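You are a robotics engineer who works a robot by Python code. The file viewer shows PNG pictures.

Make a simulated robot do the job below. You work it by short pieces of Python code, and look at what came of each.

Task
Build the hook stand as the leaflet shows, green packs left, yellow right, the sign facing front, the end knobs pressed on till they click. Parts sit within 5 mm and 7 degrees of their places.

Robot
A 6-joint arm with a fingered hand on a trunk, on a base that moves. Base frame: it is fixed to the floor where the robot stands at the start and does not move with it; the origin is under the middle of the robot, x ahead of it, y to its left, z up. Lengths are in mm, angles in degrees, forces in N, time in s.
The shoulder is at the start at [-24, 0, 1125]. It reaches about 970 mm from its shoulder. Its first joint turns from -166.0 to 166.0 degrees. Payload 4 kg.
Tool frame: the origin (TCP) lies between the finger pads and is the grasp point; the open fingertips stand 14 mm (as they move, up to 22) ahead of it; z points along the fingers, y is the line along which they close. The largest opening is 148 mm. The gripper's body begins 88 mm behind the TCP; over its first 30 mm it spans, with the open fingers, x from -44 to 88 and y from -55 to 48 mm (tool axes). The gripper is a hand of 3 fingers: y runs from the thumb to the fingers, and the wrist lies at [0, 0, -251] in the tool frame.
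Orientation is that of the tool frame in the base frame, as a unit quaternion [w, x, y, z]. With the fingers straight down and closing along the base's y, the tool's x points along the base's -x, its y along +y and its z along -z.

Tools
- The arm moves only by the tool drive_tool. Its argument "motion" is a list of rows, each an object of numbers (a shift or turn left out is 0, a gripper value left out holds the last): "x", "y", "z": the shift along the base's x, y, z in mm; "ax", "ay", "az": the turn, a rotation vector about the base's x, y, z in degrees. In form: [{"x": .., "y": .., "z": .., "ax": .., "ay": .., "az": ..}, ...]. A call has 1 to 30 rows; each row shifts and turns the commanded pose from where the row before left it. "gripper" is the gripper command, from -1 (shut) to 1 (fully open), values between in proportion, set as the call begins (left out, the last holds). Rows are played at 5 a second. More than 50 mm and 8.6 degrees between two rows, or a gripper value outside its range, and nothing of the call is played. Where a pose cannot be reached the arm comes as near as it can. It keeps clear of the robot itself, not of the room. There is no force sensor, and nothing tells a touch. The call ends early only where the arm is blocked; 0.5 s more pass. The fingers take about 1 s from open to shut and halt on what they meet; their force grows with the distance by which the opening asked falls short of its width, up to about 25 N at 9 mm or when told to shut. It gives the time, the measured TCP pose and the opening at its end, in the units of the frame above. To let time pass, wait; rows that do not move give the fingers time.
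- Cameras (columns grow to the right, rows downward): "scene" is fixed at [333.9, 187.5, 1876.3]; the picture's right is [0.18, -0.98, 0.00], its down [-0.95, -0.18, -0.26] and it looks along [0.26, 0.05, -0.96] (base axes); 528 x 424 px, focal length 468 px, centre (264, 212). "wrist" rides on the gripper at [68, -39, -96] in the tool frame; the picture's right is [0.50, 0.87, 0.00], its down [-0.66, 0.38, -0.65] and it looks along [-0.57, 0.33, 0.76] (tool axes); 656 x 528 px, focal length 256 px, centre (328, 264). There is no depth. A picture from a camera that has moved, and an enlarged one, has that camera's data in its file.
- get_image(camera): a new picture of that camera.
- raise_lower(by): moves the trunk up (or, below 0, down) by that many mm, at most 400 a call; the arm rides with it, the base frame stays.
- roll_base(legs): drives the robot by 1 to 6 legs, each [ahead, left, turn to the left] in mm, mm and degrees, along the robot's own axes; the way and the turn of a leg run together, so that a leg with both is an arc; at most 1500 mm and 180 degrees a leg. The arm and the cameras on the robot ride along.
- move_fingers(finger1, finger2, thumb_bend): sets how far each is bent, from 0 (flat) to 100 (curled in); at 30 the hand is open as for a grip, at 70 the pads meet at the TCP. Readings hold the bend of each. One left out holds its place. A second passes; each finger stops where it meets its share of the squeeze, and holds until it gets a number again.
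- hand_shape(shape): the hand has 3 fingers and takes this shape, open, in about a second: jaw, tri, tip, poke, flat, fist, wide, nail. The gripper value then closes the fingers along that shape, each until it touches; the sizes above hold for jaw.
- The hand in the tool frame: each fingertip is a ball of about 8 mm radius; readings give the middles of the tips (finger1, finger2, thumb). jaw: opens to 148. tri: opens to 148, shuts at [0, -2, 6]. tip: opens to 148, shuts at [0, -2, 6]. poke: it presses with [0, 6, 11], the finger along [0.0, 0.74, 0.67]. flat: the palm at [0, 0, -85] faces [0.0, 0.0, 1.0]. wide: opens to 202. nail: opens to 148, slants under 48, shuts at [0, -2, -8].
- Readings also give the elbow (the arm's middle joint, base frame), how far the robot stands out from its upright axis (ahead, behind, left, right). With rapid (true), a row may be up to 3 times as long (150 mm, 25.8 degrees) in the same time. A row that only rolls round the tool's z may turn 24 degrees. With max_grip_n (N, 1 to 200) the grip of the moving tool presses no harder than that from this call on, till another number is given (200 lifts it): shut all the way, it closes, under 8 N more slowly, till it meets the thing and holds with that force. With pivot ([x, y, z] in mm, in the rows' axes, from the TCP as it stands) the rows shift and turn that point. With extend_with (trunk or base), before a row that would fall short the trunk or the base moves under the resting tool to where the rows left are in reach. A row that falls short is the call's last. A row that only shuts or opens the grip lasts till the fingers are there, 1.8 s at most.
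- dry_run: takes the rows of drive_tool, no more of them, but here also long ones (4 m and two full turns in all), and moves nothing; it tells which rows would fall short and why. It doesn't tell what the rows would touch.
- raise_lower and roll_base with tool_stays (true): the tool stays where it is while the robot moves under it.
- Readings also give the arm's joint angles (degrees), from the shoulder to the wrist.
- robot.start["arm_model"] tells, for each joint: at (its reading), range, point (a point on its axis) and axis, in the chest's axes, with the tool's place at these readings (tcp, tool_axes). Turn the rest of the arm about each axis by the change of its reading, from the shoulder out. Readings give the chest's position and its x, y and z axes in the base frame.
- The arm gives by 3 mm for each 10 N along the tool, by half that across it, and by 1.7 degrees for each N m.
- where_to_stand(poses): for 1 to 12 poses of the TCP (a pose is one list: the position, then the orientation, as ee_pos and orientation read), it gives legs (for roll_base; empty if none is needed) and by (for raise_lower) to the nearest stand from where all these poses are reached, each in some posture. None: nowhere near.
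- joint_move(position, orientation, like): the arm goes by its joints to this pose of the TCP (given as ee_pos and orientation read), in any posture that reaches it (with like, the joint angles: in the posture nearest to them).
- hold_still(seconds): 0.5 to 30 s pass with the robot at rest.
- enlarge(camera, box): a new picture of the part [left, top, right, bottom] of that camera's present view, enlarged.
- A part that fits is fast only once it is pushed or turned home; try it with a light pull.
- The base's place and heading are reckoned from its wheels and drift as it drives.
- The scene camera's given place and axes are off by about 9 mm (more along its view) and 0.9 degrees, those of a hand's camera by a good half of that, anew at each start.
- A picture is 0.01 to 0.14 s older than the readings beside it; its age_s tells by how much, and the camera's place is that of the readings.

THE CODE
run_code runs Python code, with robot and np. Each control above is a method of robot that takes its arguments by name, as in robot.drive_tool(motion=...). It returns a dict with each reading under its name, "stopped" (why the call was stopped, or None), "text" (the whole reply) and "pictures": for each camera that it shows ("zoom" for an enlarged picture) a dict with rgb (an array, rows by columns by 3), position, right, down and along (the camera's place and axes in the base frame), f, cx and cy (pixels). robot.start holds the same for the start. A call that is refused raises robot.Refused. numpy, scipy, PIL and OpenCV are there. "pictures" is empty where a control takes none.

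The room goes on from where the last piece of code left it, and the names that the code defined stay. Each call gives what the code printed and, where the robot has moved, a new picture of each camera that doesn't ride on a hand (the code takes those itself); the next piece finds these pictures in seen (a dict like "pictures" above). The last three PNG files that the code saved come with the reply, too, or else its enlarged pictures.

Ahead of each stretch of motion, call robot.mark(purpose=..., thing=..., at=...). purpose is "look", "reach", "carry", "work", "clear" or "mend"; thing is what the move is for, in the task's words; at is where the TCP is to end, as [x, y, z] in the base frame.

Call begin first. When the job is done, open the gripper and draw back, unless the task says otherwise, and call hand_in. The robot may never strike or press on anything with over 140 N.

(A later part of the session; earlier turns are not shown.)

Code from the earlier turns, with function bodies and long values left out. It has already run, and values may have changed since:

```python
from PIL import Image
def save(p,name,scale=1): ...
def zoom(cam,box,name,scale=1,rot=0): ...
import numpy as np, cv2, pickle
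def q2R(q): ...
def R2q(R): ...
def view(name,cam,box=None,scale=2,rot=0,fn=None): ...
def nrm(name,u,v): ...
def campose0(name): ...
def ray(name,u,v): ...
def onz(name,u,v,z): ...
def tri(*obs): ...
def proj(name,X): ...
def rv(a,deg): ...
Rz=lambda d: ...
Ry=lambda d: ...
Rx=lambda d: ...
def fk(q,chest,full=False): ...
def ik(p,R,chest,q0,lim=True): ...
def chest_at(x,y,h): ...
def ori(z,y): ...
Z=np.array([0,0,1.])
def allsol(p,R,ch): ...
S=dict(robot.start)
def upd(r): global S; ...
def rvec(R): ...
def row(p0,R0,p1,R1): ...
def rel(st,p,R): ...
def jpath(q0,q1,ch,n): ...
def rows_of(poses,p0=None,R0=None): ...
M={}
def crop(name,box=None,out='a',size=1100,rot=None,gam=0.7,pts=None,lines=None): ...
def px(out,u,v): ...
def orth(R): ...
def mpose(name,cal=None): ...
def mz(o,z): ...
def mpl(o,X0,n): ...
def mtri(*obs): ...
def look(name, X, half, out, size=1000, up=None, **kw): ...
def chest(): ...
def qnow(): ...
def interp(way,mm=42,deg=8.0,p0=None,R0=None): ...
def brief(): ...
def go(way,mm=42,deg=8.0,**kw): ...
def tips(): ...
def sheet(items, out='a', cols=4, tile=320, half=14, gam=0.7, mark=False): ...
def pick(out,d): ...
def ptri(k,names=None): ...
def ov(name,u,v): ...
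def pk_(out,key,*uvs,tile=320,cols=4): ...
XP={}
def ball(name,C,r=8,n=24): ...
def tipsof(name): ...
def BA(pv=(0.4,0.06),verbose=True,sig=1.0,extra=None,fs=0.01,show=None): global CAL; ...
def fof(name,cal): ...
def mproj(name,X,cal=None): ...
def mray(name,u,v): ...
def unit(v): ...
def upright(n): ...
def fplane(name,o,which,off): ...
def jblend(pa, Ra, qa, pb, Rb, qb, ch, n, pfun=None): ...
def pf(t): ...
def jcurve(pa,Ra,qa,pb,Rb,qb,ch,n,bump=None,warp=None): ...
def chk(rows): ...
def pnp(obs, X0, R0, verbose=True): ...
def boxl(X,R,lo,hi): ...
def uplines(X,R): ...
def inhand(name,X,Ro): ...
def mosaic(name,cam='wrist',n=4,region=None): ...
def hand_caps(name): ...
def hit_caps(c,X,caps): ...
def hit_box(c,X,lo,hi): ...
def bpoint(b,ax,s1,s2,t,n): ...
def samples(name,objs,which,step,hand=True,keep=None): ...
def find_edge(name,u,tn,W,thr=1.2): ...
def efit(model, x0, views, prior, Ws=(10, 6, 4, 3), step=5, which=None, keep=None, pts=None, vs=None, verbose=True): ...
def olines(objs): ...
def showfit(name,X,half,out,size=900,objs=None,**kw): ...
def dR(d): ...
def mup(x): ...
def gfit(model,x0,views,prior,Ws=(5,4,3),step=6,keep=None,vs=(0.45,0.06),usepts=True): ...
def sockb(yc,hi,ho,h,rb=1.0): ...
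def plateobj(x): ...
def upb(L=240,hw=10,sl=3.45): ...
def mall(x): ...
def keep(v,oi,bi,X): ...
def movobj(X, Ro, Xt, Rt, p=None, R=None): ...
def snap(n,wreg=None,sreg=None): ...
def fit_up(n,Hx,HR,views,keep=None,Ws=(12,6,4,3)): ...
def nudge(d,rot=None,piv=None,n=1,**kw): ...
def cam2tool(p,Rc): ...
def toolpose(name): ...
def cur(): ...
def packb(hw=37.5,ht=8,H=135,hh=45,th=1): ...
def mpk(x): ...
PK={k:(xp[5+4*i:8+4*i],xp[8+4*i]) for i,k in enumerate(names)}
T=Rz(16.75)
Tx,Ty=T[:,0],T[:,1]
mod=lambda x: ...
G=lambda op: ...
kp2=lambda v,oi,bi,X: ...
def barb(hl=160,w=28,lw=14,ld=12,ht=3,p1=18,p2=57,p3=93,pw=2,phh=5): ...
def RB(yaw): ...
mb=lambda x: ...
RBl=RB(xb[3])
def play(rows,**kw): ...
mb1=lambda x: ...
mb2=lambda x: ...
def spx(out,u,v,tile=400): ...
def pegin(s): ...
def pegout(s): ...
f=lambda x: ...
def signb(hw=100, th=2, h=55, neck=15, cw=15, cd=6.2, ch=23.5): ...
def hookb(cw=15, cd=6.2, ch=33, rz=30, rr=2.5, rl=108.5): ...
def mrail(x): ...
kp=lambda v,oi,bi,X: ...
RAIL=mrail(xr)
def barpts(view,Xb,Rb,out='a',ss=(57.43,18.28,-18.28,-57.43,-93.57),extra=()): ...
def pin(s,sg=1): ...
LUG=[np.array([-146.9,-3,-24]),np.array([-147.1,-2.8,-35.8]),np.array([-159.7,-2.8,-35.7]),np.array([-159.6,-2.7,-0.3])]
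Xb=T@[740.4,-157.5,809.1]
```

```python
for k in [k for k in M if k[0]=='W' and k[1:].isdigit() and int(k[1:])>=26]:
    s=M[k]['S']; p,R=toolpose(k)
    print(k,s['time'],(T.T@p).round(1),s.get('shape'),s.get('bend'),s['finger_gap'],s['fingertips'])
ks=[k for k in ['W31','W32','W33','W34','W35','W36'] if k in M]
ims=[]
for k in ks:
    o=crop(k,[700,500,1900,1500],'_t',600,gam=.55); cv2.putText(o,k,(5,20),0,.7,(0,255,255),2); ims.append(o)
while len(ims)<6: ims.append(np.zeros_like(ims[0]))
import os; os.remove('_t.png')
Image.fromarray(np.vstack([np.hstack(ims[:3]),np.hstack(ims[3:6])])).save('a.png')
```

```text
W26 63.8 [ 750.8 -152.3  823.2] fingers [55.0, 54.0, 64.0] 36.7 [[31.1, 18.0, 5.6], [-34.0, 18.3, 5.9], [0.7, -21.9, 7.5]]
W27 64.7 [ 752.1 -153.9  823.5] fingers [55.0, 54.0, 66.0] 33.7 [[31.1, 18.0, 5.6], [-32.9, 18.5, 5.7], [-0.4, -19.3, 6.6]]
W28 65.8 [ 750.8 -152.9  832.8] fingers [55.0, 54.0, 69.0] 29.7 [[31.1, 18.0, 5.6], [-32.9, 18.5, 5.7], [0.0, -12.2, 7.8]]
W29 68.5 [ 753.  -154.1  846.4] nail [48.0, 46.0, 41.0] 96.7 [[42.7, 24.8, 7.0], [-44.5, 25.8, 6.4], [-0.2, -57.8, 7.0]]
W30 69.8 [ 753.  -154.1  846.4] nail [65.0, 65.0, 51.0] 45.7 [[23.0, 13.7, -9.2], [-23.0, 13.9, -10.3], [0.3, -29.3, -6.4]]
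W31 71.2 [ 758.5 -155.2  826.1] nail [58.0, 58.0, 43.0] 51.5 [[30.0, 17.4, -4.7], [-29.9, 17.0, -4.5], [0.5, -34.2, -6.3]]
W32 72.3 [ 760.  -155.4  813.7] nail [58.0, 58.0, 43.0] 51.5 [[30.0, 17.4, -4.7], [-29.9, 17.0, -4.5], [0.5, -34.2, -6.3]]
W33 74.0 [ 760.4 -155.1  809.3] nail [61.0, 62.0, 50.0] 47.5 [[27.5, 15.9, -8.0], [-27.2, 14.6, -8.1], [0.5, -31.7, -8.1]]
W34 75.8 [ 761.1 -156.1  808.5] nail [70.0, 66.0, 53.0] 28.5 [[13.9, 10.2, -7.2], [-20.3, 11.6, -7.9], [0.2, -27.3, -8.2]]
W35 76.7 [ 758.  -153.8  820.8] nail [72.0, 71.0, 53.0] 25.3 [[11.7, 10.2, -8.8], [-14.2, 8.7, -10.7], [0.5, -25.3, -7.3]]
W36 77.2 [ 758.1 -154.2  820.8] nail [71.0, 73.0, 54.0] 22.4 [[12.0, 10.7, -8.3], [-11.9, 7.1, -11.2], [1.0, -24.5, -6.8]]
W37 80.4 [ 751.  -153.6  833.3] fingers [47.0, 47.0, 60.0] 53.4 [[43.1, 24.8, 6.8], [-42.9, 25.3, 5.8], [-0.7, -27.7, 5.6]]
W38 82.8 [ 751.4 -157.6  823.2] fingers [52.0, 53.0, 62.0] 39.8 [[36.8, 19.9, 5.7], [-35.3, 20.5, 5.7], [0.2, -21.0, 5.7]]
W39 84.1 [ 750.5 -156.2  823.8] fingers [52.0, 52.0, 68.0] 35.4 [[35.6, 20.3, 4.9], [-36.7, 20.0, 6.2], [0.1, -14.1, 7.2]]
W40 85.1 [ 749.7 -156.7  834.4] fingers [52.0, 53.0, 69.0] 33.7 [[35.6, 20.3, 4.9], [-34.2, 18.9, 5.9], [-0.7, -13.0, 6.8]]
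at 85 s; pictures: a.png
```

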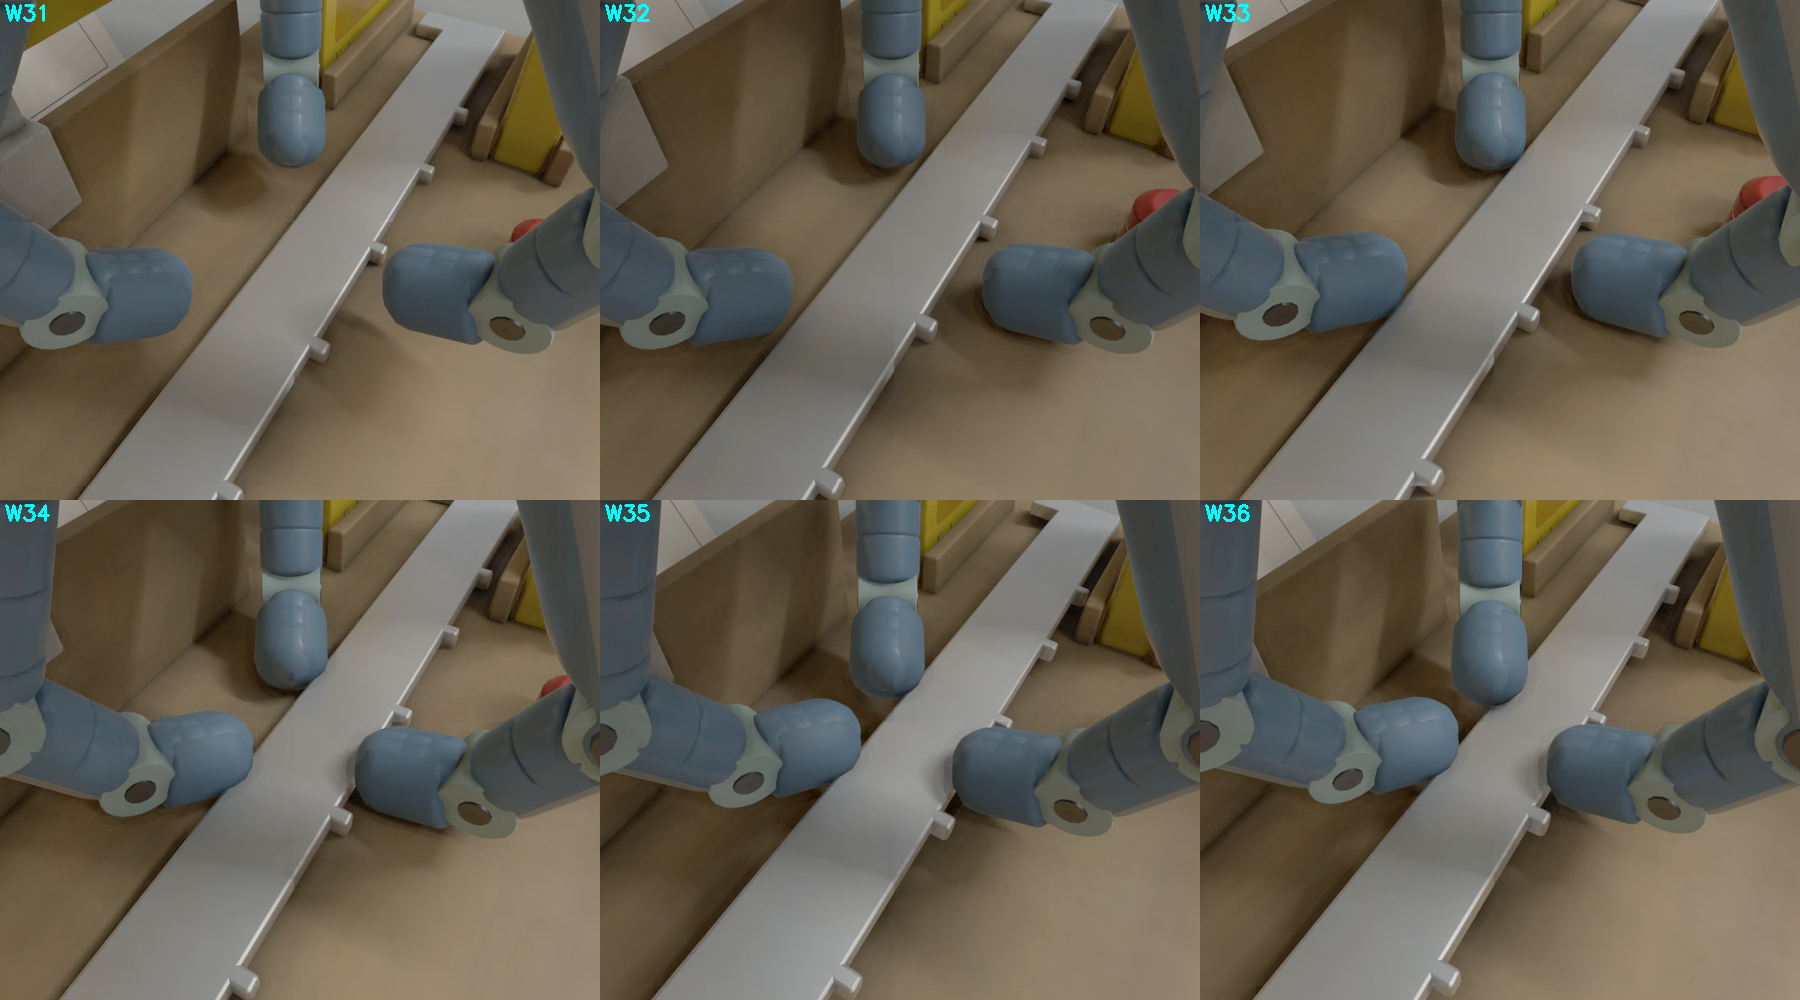

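```python
import linecache,re
ks=[k for k in linecache.cache if not k.endswith('.py')]
print(len(ks),ks[-3:])
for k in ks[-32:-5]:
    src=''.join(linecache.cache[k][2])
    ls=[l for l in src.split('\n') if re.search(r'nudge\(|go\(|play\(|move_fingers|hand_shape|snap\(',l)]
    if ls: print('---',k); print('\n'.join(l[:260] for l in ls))
barpts('W40',Xb+Tx*1.5,RBl,'a')
```

```text
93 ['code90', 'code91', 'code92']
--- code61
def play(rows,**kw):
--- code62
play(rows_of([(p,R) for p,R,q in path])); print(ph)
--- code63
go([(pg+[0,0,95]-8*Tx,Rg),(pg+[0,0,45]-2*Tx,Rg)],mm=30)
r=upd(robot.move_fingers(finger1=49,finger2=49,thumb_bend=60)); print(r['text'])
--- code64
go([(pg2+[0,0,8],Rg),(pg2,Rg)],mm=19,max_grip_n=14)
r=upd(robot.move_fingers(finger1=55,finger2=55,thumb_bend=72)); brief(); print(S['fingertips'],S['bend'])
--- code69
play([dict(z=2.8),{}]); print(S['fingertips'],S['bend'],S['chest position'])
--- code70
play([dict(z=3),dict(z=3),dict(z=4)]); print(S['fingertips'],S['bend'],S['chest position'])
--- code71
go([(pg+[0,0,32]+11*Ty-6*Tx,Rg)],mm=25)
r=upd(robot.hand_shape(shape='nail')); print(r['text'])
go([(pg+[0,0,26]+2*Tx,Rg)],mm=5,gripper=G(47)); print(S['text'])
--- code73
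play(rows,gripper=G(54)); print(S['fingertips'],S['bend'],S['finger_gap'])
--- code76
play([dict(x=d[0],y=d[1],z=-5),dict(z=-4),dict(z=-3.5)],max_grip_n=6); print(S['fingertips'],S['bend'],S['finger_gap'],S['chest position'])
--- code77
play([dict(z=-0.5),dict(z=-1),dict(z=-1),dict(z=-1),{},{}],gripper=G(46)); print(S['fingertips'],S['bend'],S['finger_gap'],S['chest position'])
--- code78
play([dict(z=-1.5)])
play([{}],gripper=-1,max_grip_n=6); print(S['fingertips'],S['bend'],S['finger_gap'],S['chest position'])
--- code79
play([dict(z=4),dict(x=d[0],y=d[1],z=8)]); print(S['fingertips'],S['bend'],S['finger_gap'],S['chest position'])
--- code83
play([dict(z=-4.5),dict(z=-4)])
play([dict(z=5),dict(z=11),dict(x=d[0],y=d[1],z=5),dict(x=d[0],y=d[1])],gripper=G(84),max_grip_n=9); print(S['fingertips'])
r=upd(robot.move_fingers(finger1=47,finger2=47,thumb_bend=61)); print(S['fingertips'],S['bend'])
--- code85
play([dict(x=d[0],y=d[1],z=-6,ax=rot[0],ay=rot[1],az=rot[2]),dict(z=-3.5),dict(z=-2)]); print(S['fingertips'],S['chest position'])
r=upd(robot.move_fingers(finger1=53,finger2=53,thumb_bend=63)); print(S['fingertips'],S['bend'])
at 85 s; pictures: a.png
```

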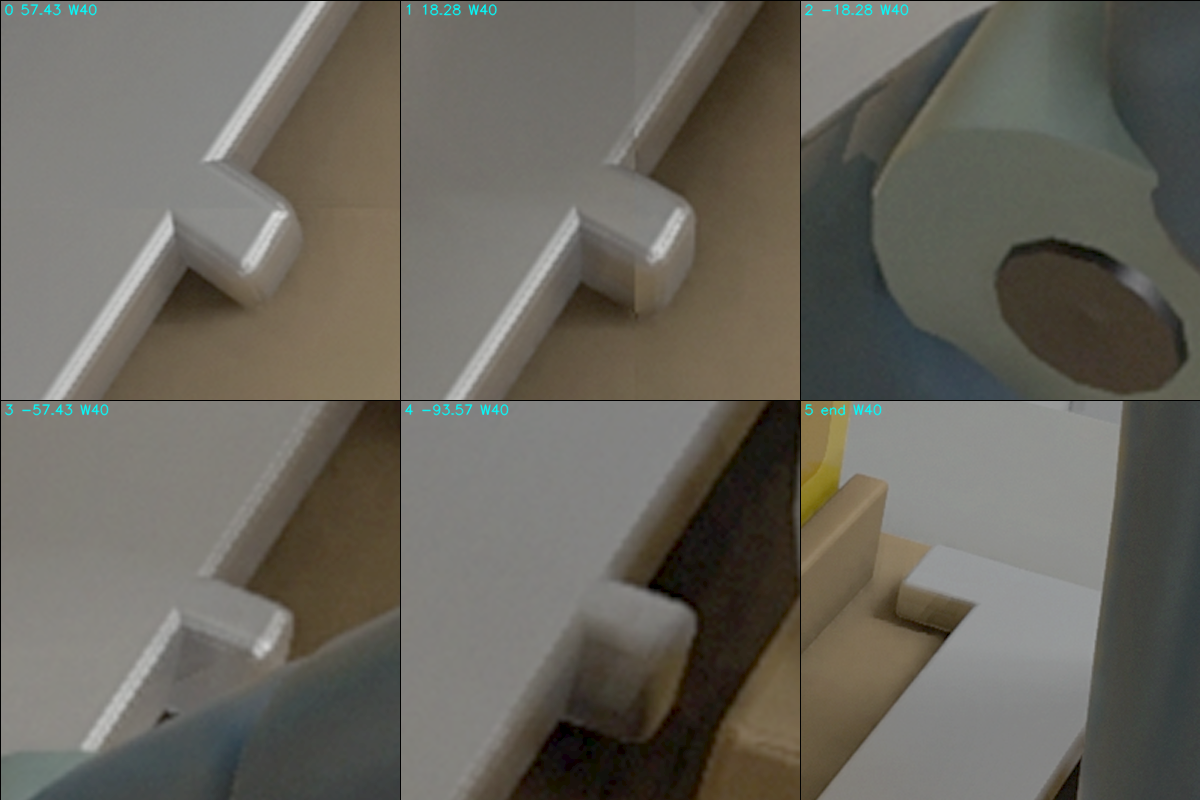

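```python
obs=[(pin(57.43,1),spx('a',173,211)),(pin(57.43,-1),spx('a',205,160)),(pin(18.28,1),spx('a',577,207)),(pin(18.28,-1),spx('a',607,163)),(pin(-57.43,1),spx('a',178,610)),(pin(-57.43,-1),spx('a',200,575)),(LUG[0],spx('a',977,604)),(LUG[1],spx('a',897,583))]
for m,o in obs: print(m,(T.T@mz(o,812)).round(1))
print('hook2',T.T@RAIL[3][0],'sign',T.T@RAIL[1][0],'r2',T.T@XP['r2'],'k2',T.T@XP['k2'])
for k in PK: print(k,T.T@np.array(PK[k][:3]) if not isinstance(PK[k],tuple) else T.T@PK[k][0])
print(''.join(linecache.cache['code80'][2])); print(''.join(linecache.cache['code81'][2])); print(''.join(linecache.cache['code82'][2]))
crop('W33',None,'a',1300,gam=.55)
mosaic('S40','scene',region=[200,90,470,300]); crop('S40',[850,400,1850,1200],'b',1200,gam=.6)
```

```text
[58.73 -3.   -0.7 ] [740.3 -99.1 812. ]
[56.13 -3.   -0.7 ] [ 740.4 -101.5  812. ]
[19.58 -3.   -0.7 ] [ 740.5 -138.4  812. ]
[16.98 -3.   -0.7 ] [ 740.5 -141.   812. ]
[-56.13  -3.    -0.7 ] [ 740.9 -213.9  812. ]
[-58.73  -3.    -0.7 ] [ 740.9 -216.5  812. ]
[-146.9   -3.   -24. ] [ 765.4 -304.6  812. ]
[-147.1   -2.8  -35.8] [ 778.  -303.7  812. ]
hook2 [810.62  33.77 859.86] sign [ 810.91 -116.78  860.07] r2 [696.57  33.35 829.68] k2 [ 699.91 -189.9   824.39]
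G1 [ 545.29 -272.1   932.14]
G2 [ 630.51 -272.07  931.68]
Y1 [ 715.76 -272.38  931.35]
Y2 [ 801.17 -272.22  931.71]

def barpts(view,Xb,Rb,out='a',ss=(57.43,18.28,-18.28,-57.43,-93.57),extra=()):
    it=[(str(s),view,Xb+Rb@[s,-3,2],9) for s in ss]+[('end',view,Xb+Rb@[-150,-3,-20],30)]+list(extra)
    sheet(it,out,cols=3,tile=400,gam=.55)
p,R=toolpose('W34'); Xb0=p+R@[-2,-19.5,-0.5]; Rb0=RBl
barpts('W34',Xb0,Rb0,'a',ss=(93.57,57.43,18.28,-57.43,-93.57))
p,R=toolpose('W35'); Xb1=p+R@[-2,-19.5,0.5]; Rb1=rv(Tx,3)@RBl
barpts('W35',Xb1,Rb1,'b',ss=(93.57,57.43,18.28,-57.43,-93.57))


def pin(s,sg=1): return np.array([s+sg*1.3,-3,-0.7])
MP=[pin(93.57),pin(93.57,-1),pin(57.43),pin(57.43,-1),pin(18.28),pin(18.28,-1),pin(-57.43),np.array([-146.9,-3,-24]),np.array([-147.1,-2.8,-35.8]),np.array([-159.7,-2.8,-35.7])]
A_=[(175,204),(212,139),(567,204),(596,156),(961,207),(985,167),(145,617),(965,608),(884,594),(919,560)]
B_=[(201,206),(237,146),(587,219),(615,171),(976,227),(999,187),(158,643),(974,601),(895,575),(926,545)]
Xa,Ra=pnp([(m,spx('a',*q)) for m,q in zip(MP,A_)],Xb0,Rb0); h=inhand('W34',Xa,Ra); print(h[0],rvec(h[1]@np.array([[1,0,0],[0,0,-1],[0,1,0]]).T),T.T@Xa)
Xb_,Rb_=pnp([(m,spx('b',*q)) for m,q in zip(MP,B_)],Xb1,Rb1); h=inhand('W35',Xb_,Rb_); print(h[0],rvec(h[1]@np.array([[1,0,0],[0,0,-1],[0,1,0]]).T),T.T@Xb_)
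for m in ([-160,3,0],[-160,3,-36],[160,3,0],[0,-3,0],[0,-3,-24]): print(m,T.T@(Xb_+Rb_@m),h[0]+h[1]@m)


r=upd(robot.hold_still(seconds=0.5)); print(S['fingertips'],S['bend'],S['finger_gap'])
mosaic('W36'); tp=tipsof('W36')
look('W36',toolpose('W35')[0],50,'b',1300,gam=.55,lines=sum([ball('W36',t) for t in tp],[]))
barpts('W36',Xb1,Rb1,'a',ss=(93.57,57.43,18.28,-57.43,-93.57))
at 85 s; pictures: a.png, b.png
```

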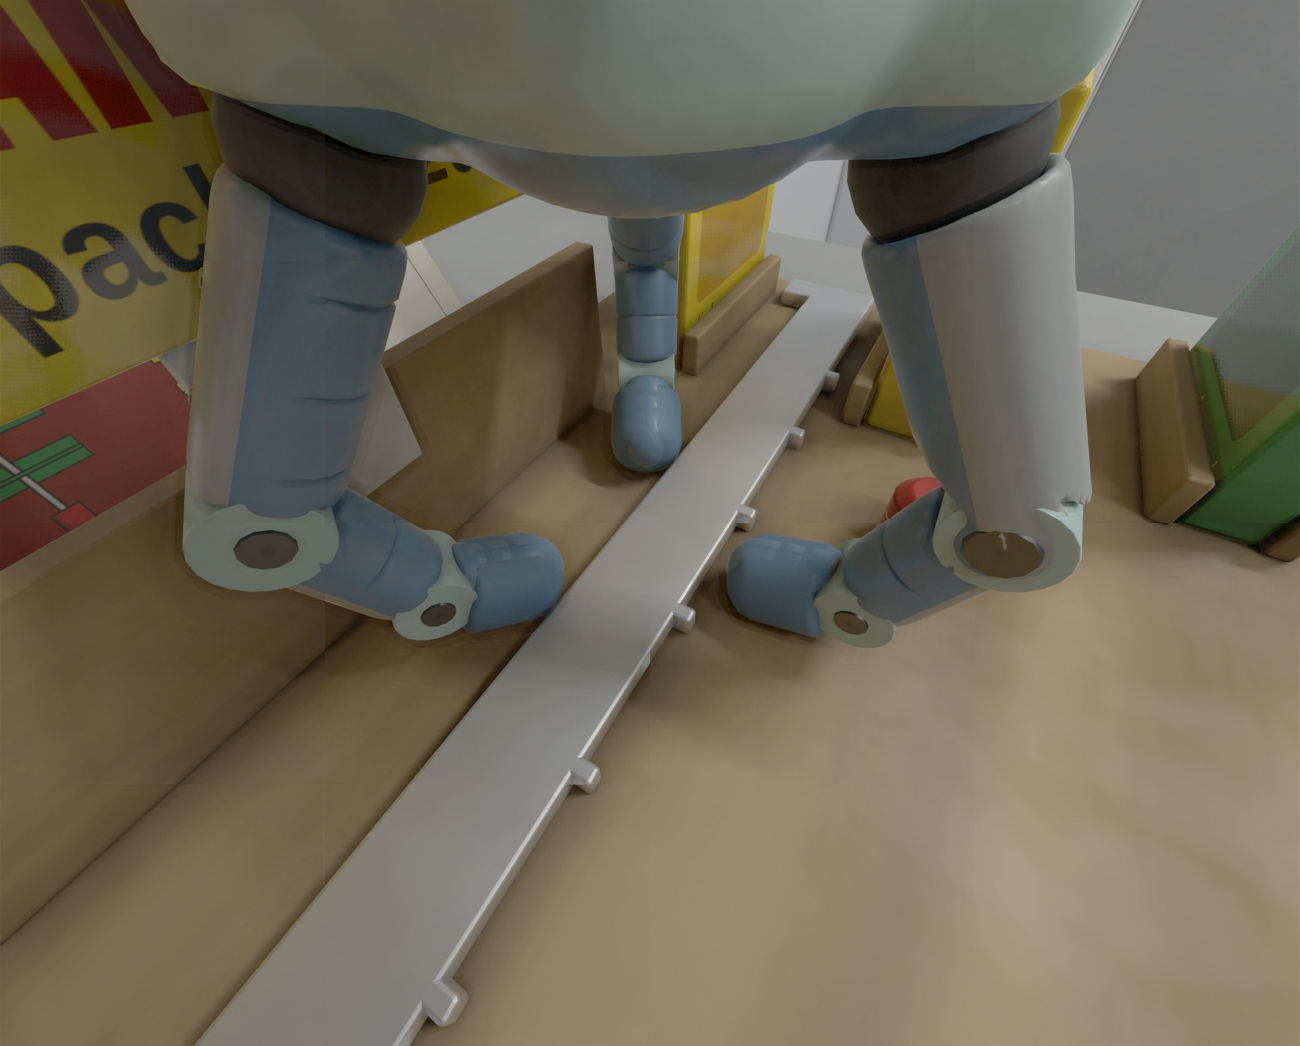

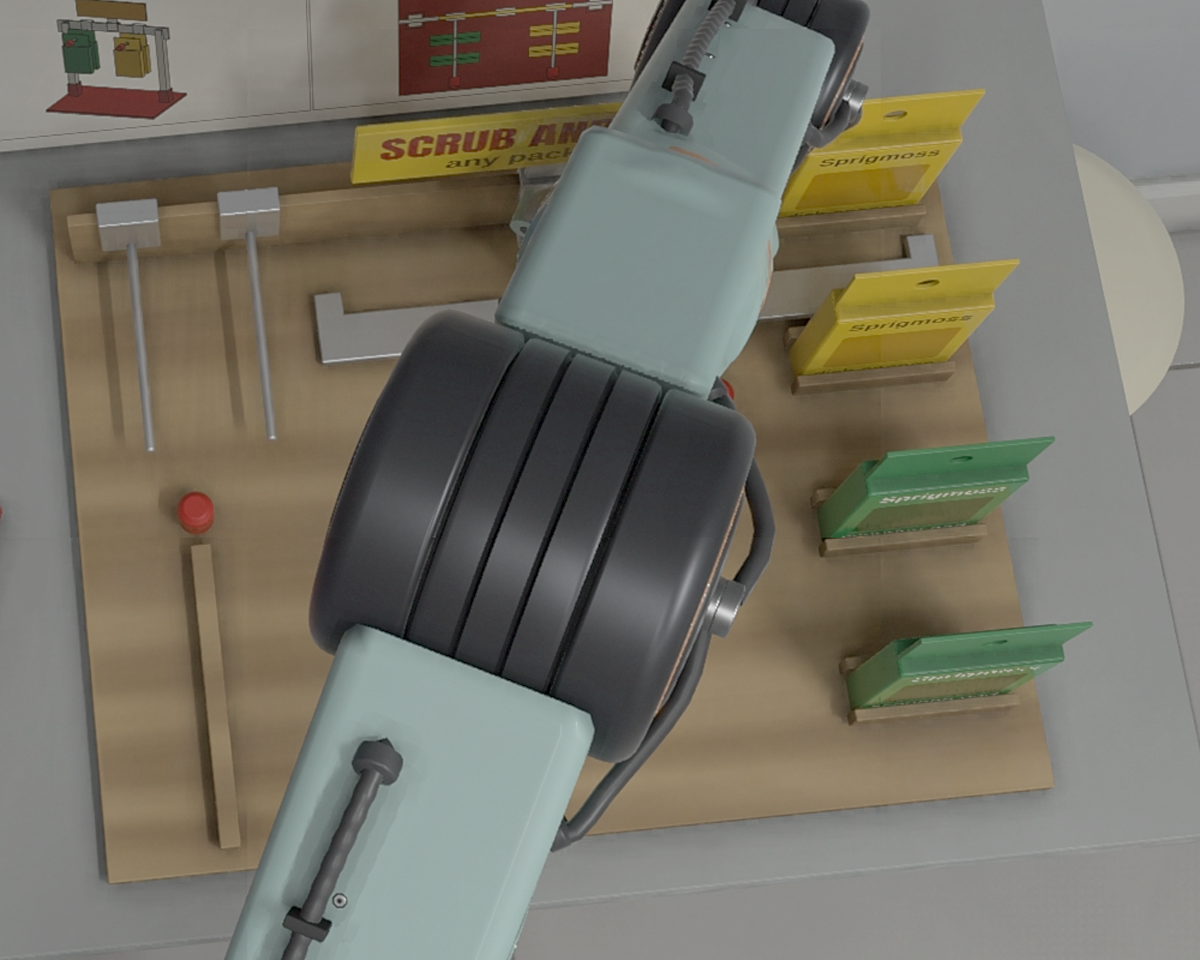

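```python
def fingerpt(view,u,v,off=10,which='f1'):
    p,R=toolpose(view); er=np.array([.866,.5,0]) if which=='f1' else np.array([0,-1.,0]); n=np.array([.5,-.866,0]) if which=='f1' else np.array([1.,0,0])
    X=R.T@(mpl(ov(view,u,v),p+R@(n*off),R@n)-p); return round(X@er,1),round(X[2],1)
for off in (9,11):
    print(off,'nail knuckle',fingerpt('W33',265,548,off),'outer',fingerpt('W33',183,545,off),'dist',fingerpt('W33',438,613,off),'thumb',fingerpt('W33',1002,552,off,'t'),fingerpt('W33',1082,540,off,'t'),fingerpt('W33',850,622,off,'t'))
    print(off,'jaw knuckle',fingerpt('W39',301,548,off),'outer',fingerpt('W39',225,545,off),'dist',fingerpt('W39',424,634,off),'thumb',fingerpt('W39',857,532,off,'t'),fingerpt('W39',725,574,off,'t'))
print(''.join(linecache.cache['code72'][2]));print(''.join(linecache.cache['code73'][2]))
```

```text
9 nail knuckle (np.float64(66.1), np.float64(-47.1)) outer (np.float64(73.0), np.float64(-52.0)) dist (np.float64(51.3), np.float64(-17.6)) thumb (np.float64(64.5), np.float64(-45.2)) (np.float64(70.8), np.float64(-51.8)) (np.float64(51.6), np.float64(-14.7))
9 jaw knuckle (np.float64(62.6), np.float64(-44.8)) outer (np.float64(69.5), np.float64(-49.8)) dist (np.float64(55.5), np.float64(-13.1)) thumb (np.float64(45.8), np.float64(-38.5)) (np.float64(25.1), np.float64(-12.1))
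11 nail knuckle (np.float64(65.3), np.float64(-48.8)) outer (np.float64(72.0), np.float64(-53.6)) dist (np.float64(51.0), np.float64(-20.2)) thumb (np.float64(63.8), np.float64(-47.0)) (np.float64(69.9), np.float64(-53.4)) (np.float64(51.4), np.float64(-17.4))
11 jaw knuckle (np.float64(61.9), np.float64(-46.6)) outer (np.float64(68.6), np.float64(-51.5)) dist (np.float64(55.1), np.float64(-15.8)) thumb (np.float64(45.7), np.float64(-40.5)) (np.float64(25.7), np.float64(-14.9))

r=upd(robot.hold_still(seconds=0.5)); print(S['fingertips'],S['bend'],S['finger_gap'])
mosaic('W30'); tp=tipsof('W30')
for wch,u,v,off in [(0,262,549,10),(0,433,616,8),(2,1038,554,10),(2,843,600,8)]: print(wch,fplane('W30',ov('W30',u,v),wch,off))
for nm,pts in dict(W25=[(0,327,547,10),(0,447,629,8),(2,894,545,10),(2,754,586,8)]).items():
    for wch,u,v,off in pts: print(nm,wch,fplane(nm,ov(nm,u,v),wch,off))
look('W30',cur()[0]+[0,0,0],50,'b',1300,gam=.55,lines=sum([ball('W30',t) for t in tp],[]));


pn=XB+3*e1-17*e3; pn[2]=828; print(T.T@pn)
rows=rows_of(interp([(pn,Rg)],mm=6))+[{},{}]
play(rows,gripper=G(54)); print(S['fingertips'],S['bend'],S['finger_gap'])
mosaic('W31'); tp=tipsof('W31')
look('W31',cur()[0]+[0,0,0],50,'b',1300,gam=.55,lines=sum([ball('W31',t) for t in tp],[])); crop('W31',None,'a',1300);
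at 85 s; pictures: none, as the robot has not moved
```

```python
robot.mark(purpose='mend',thing='crossbar',at=list(T@[758.5,-82.3,809]))
Rd=ori(-Z,Tx)
way=[(T@[751,-135,836],Rd),(T@[752,-108,835],Rd),(T@[754,-88,832],Rd),(T@[757,-82.3,826],Rd),(T@[758.5,-82.3,819],Rd)]
rows=rows_of(way); chk(rows)
play(rows,gripper=G(54),max_grip_n=5); print(S['fingertips'],S['bend'],S['shape'],T.T@cur()[0])
snap('41'); crop('W41',None,'a',1300,gam=.55)
Xb=T@[739.9,-157.8,809]; Rb=np.c_[Ty,-Z,-Tx]; Rb=Rz(.2)@Rb
barpts('W41',Xb,Rb,'b',ss=(93.57,57.43,18.28,-18.28,-57.43))
```

```text
5 rows; max 27.0 1.7
every row is in reach
fingertips at the last pose, as now bent (base frame): [[760.0, 181.0, 814.0], [779.0, 114.0, 813.0], [738.0, 137.0, 812.0]]
t 86.5 p [751.77 139.72 817.74] z [0.003, -0.005, -1.0] y [0.956, 0.292, 0.002] gap 53.6 q [ 21.3  48.2  84.    3.8  40.5 -24.6] stop None
[[30.0, 17.4, -4.8], [-30.1, 16.6, -5.2], [-0.4, -34.5, -3.4]] [58.0, 58.0, 47.0] nail [760.14 -82.86 817.74]
at 87 s; pictures: scene, a.png, b.png
```

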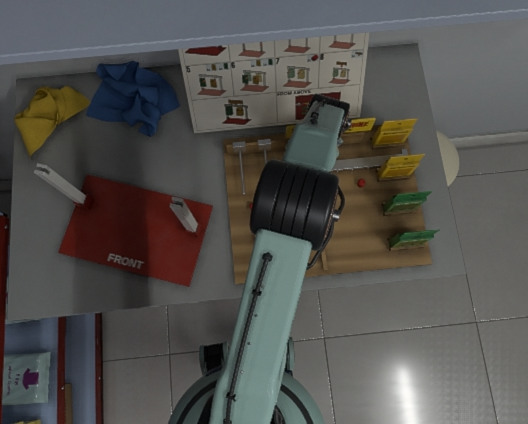

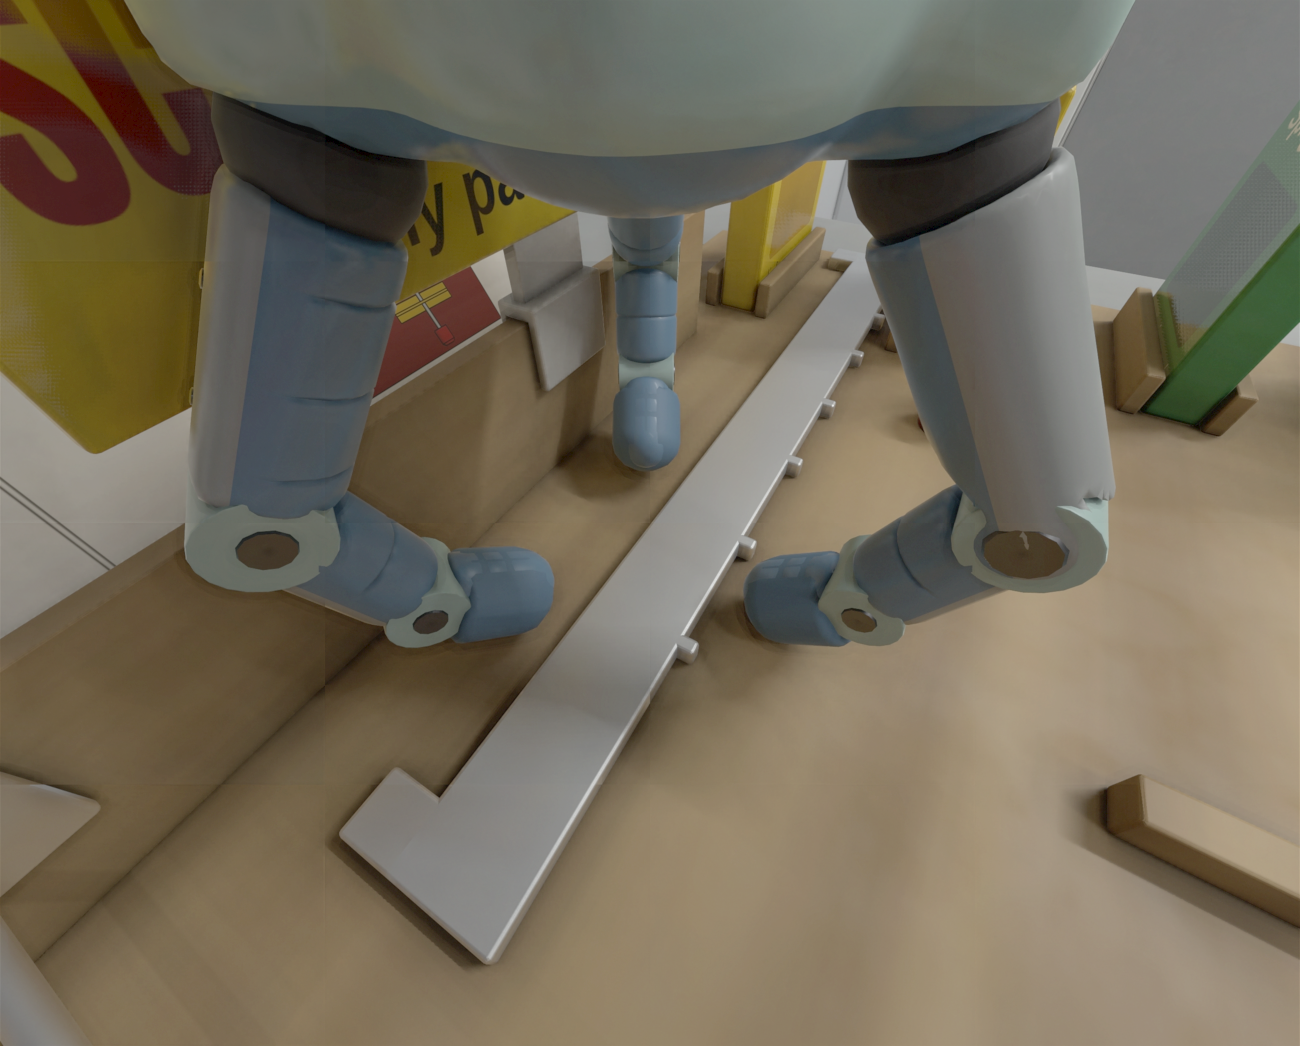

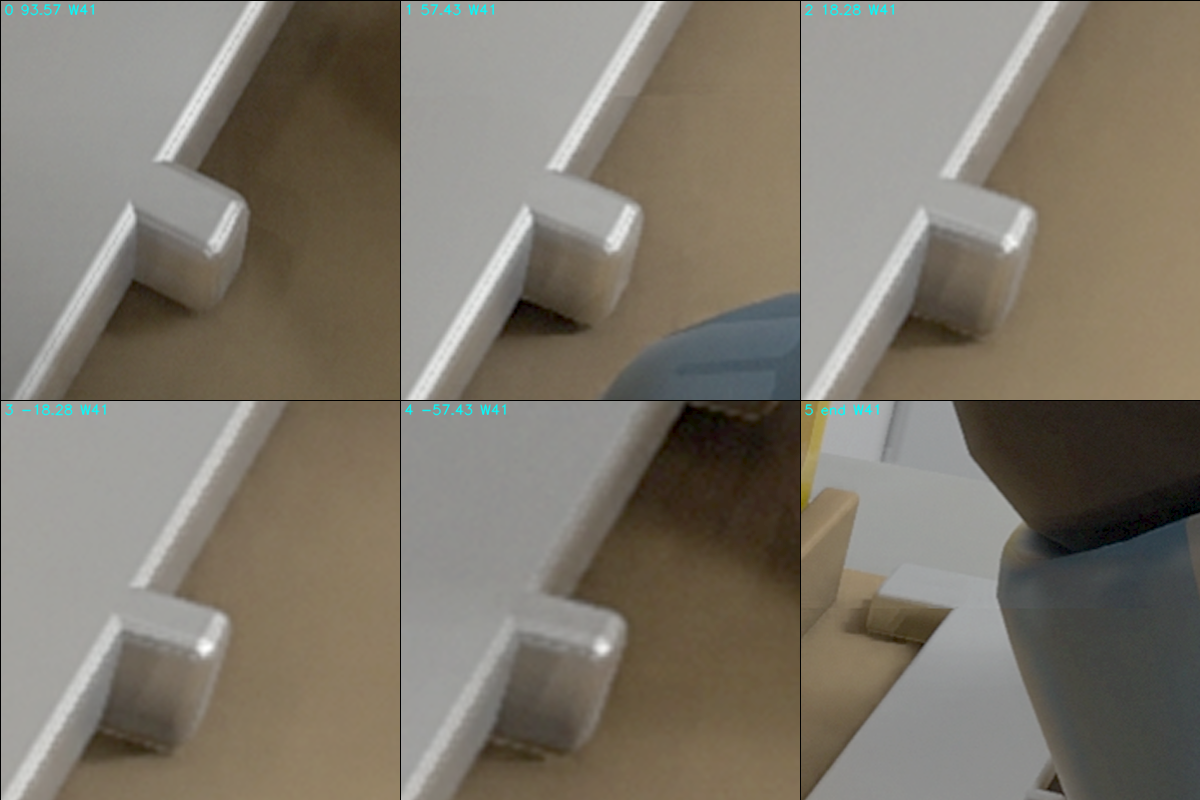

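```python
obs=[(pin(93.57,1),spx('b',133,203)),(pin(93.57,-1),spx('b',160,160)),(pin(57.43,1),spx('b',529,206)),(pin(57.43,-1),spx('b',549,170)),(pin(18.28,1),spx('b',925,208)),(pin(-18.28,1),spx('b',117,616)),(pin(-57.43,1),spx('b',512,617)),(LUG[0],spx('b',957,608)),(LUG[1],spx('b',874,597)),
 (np.array([146.9,-3,-24]),ov('W41',440,798)),(np.array([147.3,-3,-35.6]),ov('W41',397,769)),(np.array([159.7,-3,-35.6]),ov('W41',340,833)),(np.array([159.5,-3,-.5]),ov('W41',491,958))]
X1,R1=pnp(obs,Xb,Rb); print(T.T@X1,rvec(R1@Rb.T),inhand('W41',X1,R1)[0])
d=-1.2*Tx+0.3*Ty
play([dict(x=d[0],y=d[1],z=-3),dict(z=-3),dict(z=-2.5),dict(z=-1.8),{}],gripper=G(47)); print(S['fingertips'],S['bend'],S['finger_gap'],T.T@cur()[0])
snap('42'); crop('W42',None,'a',1300,gam=.55);
```

```text
res [-1.   0.7 -0.8  1.3 -0.1  0.5 -1.   1.1  0.8 -0.4  0.7 -0.   1.5 -1.5  0.9 -1.6 -2.8  2.  -0.7 -4.8  3.8 -0.3 -2.8  1.7  1.   1.1]
[ 740.38 -157.63  808.02] [ 1.01 -1.67  0.34] [-74.63 -20.07  10.09]
t 87.9 p [749.39 140.6  808.42] z [0.004, -0.004, -1.0] y [0.956, 0.292, 0.003] gap 47.5 q [ 21.3  49.2  84.2   3.9  39.4 -24.8] stop None
[[27.4, 15.5, -8.7], [-26.6, 16.7, -8.6], [0.0, -32.4, -8.1]] [61.0, 61.0, 50.0] 47.5 [758.12 -81.34 808.42]
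at 88 s; pictures: scene, a.png
```

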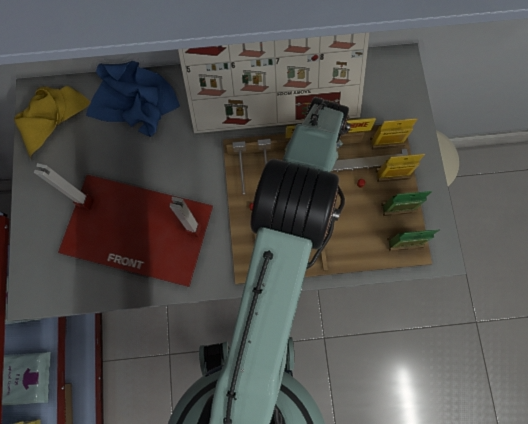

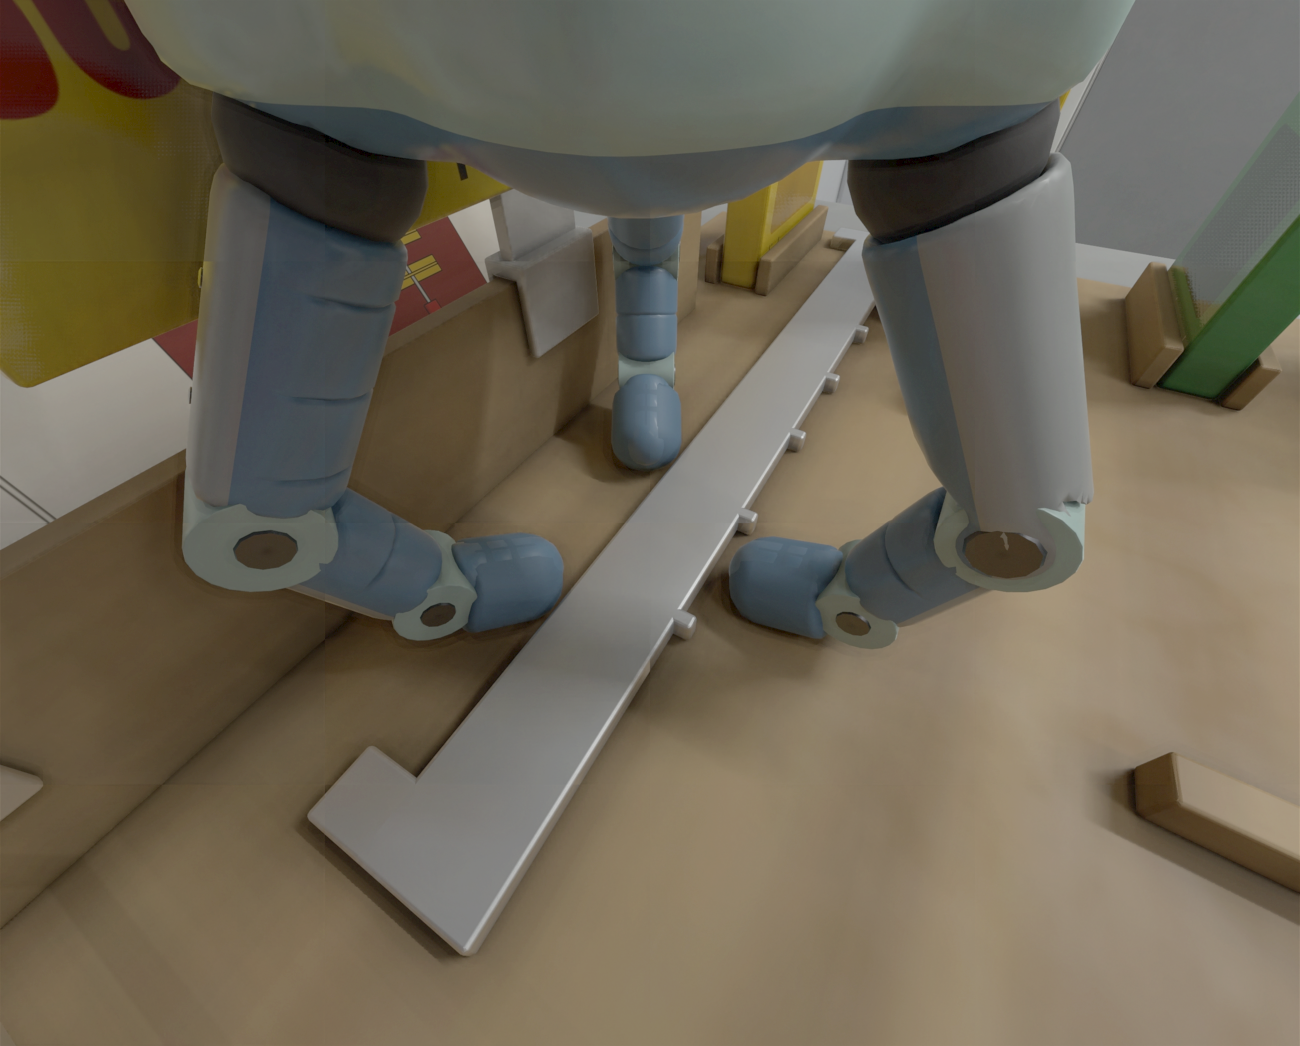

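```python
p0,R0=cur(); E=T@[752,-317.8,806]
def pz(th,sv,yaw):
    D=Rz(yaw)@rv(Tx,th); return E+sv*Ty+D@(p0-E),D@R0
way=[pz(1.8,0,0.1),pz(4.0,0,.4),pz(6.2,6,.8),pz(6.9,22,1.3),pz(6.6,39,1.7),pz(5.7,44,1.8),pz(4.9,44,1.8)]
for p,R in way: print((T.T@p).round(1))
rows=rows_of(way); rows[0]['z']+=1.5; chk(rows)
robot.mark(purpose='mend',thing='crossbar',at=list(way[-1][0]))
play([dict(z=-0.8)],gripper=-1,max_grip_n=5); print(S['fingertips'],S['bend'],S['finger_gap'])
if S['finger_gap']>33:
    play([{}],gripper=-1); print(S['fingertips'],S['bend'],S['finger_gap'])
play(rows); print(S['fingertips'],S['bend'],S['finger_gap'],T.T@cur()[0])
snap('43',sreg=[200,90,470,300]); crop('W43',None,'a',1300,gam=.55); crop('S43',[850,400,1850,1200],'b',1000,gam=.6);
```

```text
[757.7 -81.5 815.8]
[756.5 -82.  824.9]
[754.8 -76.9 833.9]
[752.8 -61.3 836.8]
[751.2 -44.1 835.6]
[750.7 -38.7 831.9]
[750.7 -38.3 828.6]
7 rows; max 17.3 2.2
every row is in reach
fingertips at the last pose, as now bent (base frame): [[737.0, 210.0, 840.0], [754.0, 159.0, 836.0], [700.0, 169.0, 838.0]]
t 89.1 p [749.63 140.61 808.03] z [0.004, -0.004, -1.0] y [0.956, 0.292, 0.003] gap 28.1 q [ 21.3  49.3  84.1   3.9  39.4 -24.8] stop None
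[[16.9, 10.0, -7.8], [-15.9, 9.4, -7.6], [0.4, -28.0, -8.3]] [69.0, 69.0, 52.0] 28.1
t 91.0 p [729.65 179.14 829.06] z [-0.026, 0.076, -0.997] y [0.946, 0.323, -0.0] gap 23.1 q [ 19.6  45.2  88.4  10.3  41.4 -29.8] stop None
[[7.5, 3.3, -7.0], [-5.2, 0.6, -7.2], [-0.2, -28.8, -8.1]] [74.0, 75.0, 50.0] 23.1 [750.32 -38.74 829.06]
at 107 s; pictures: scene, a.png, b.png
```

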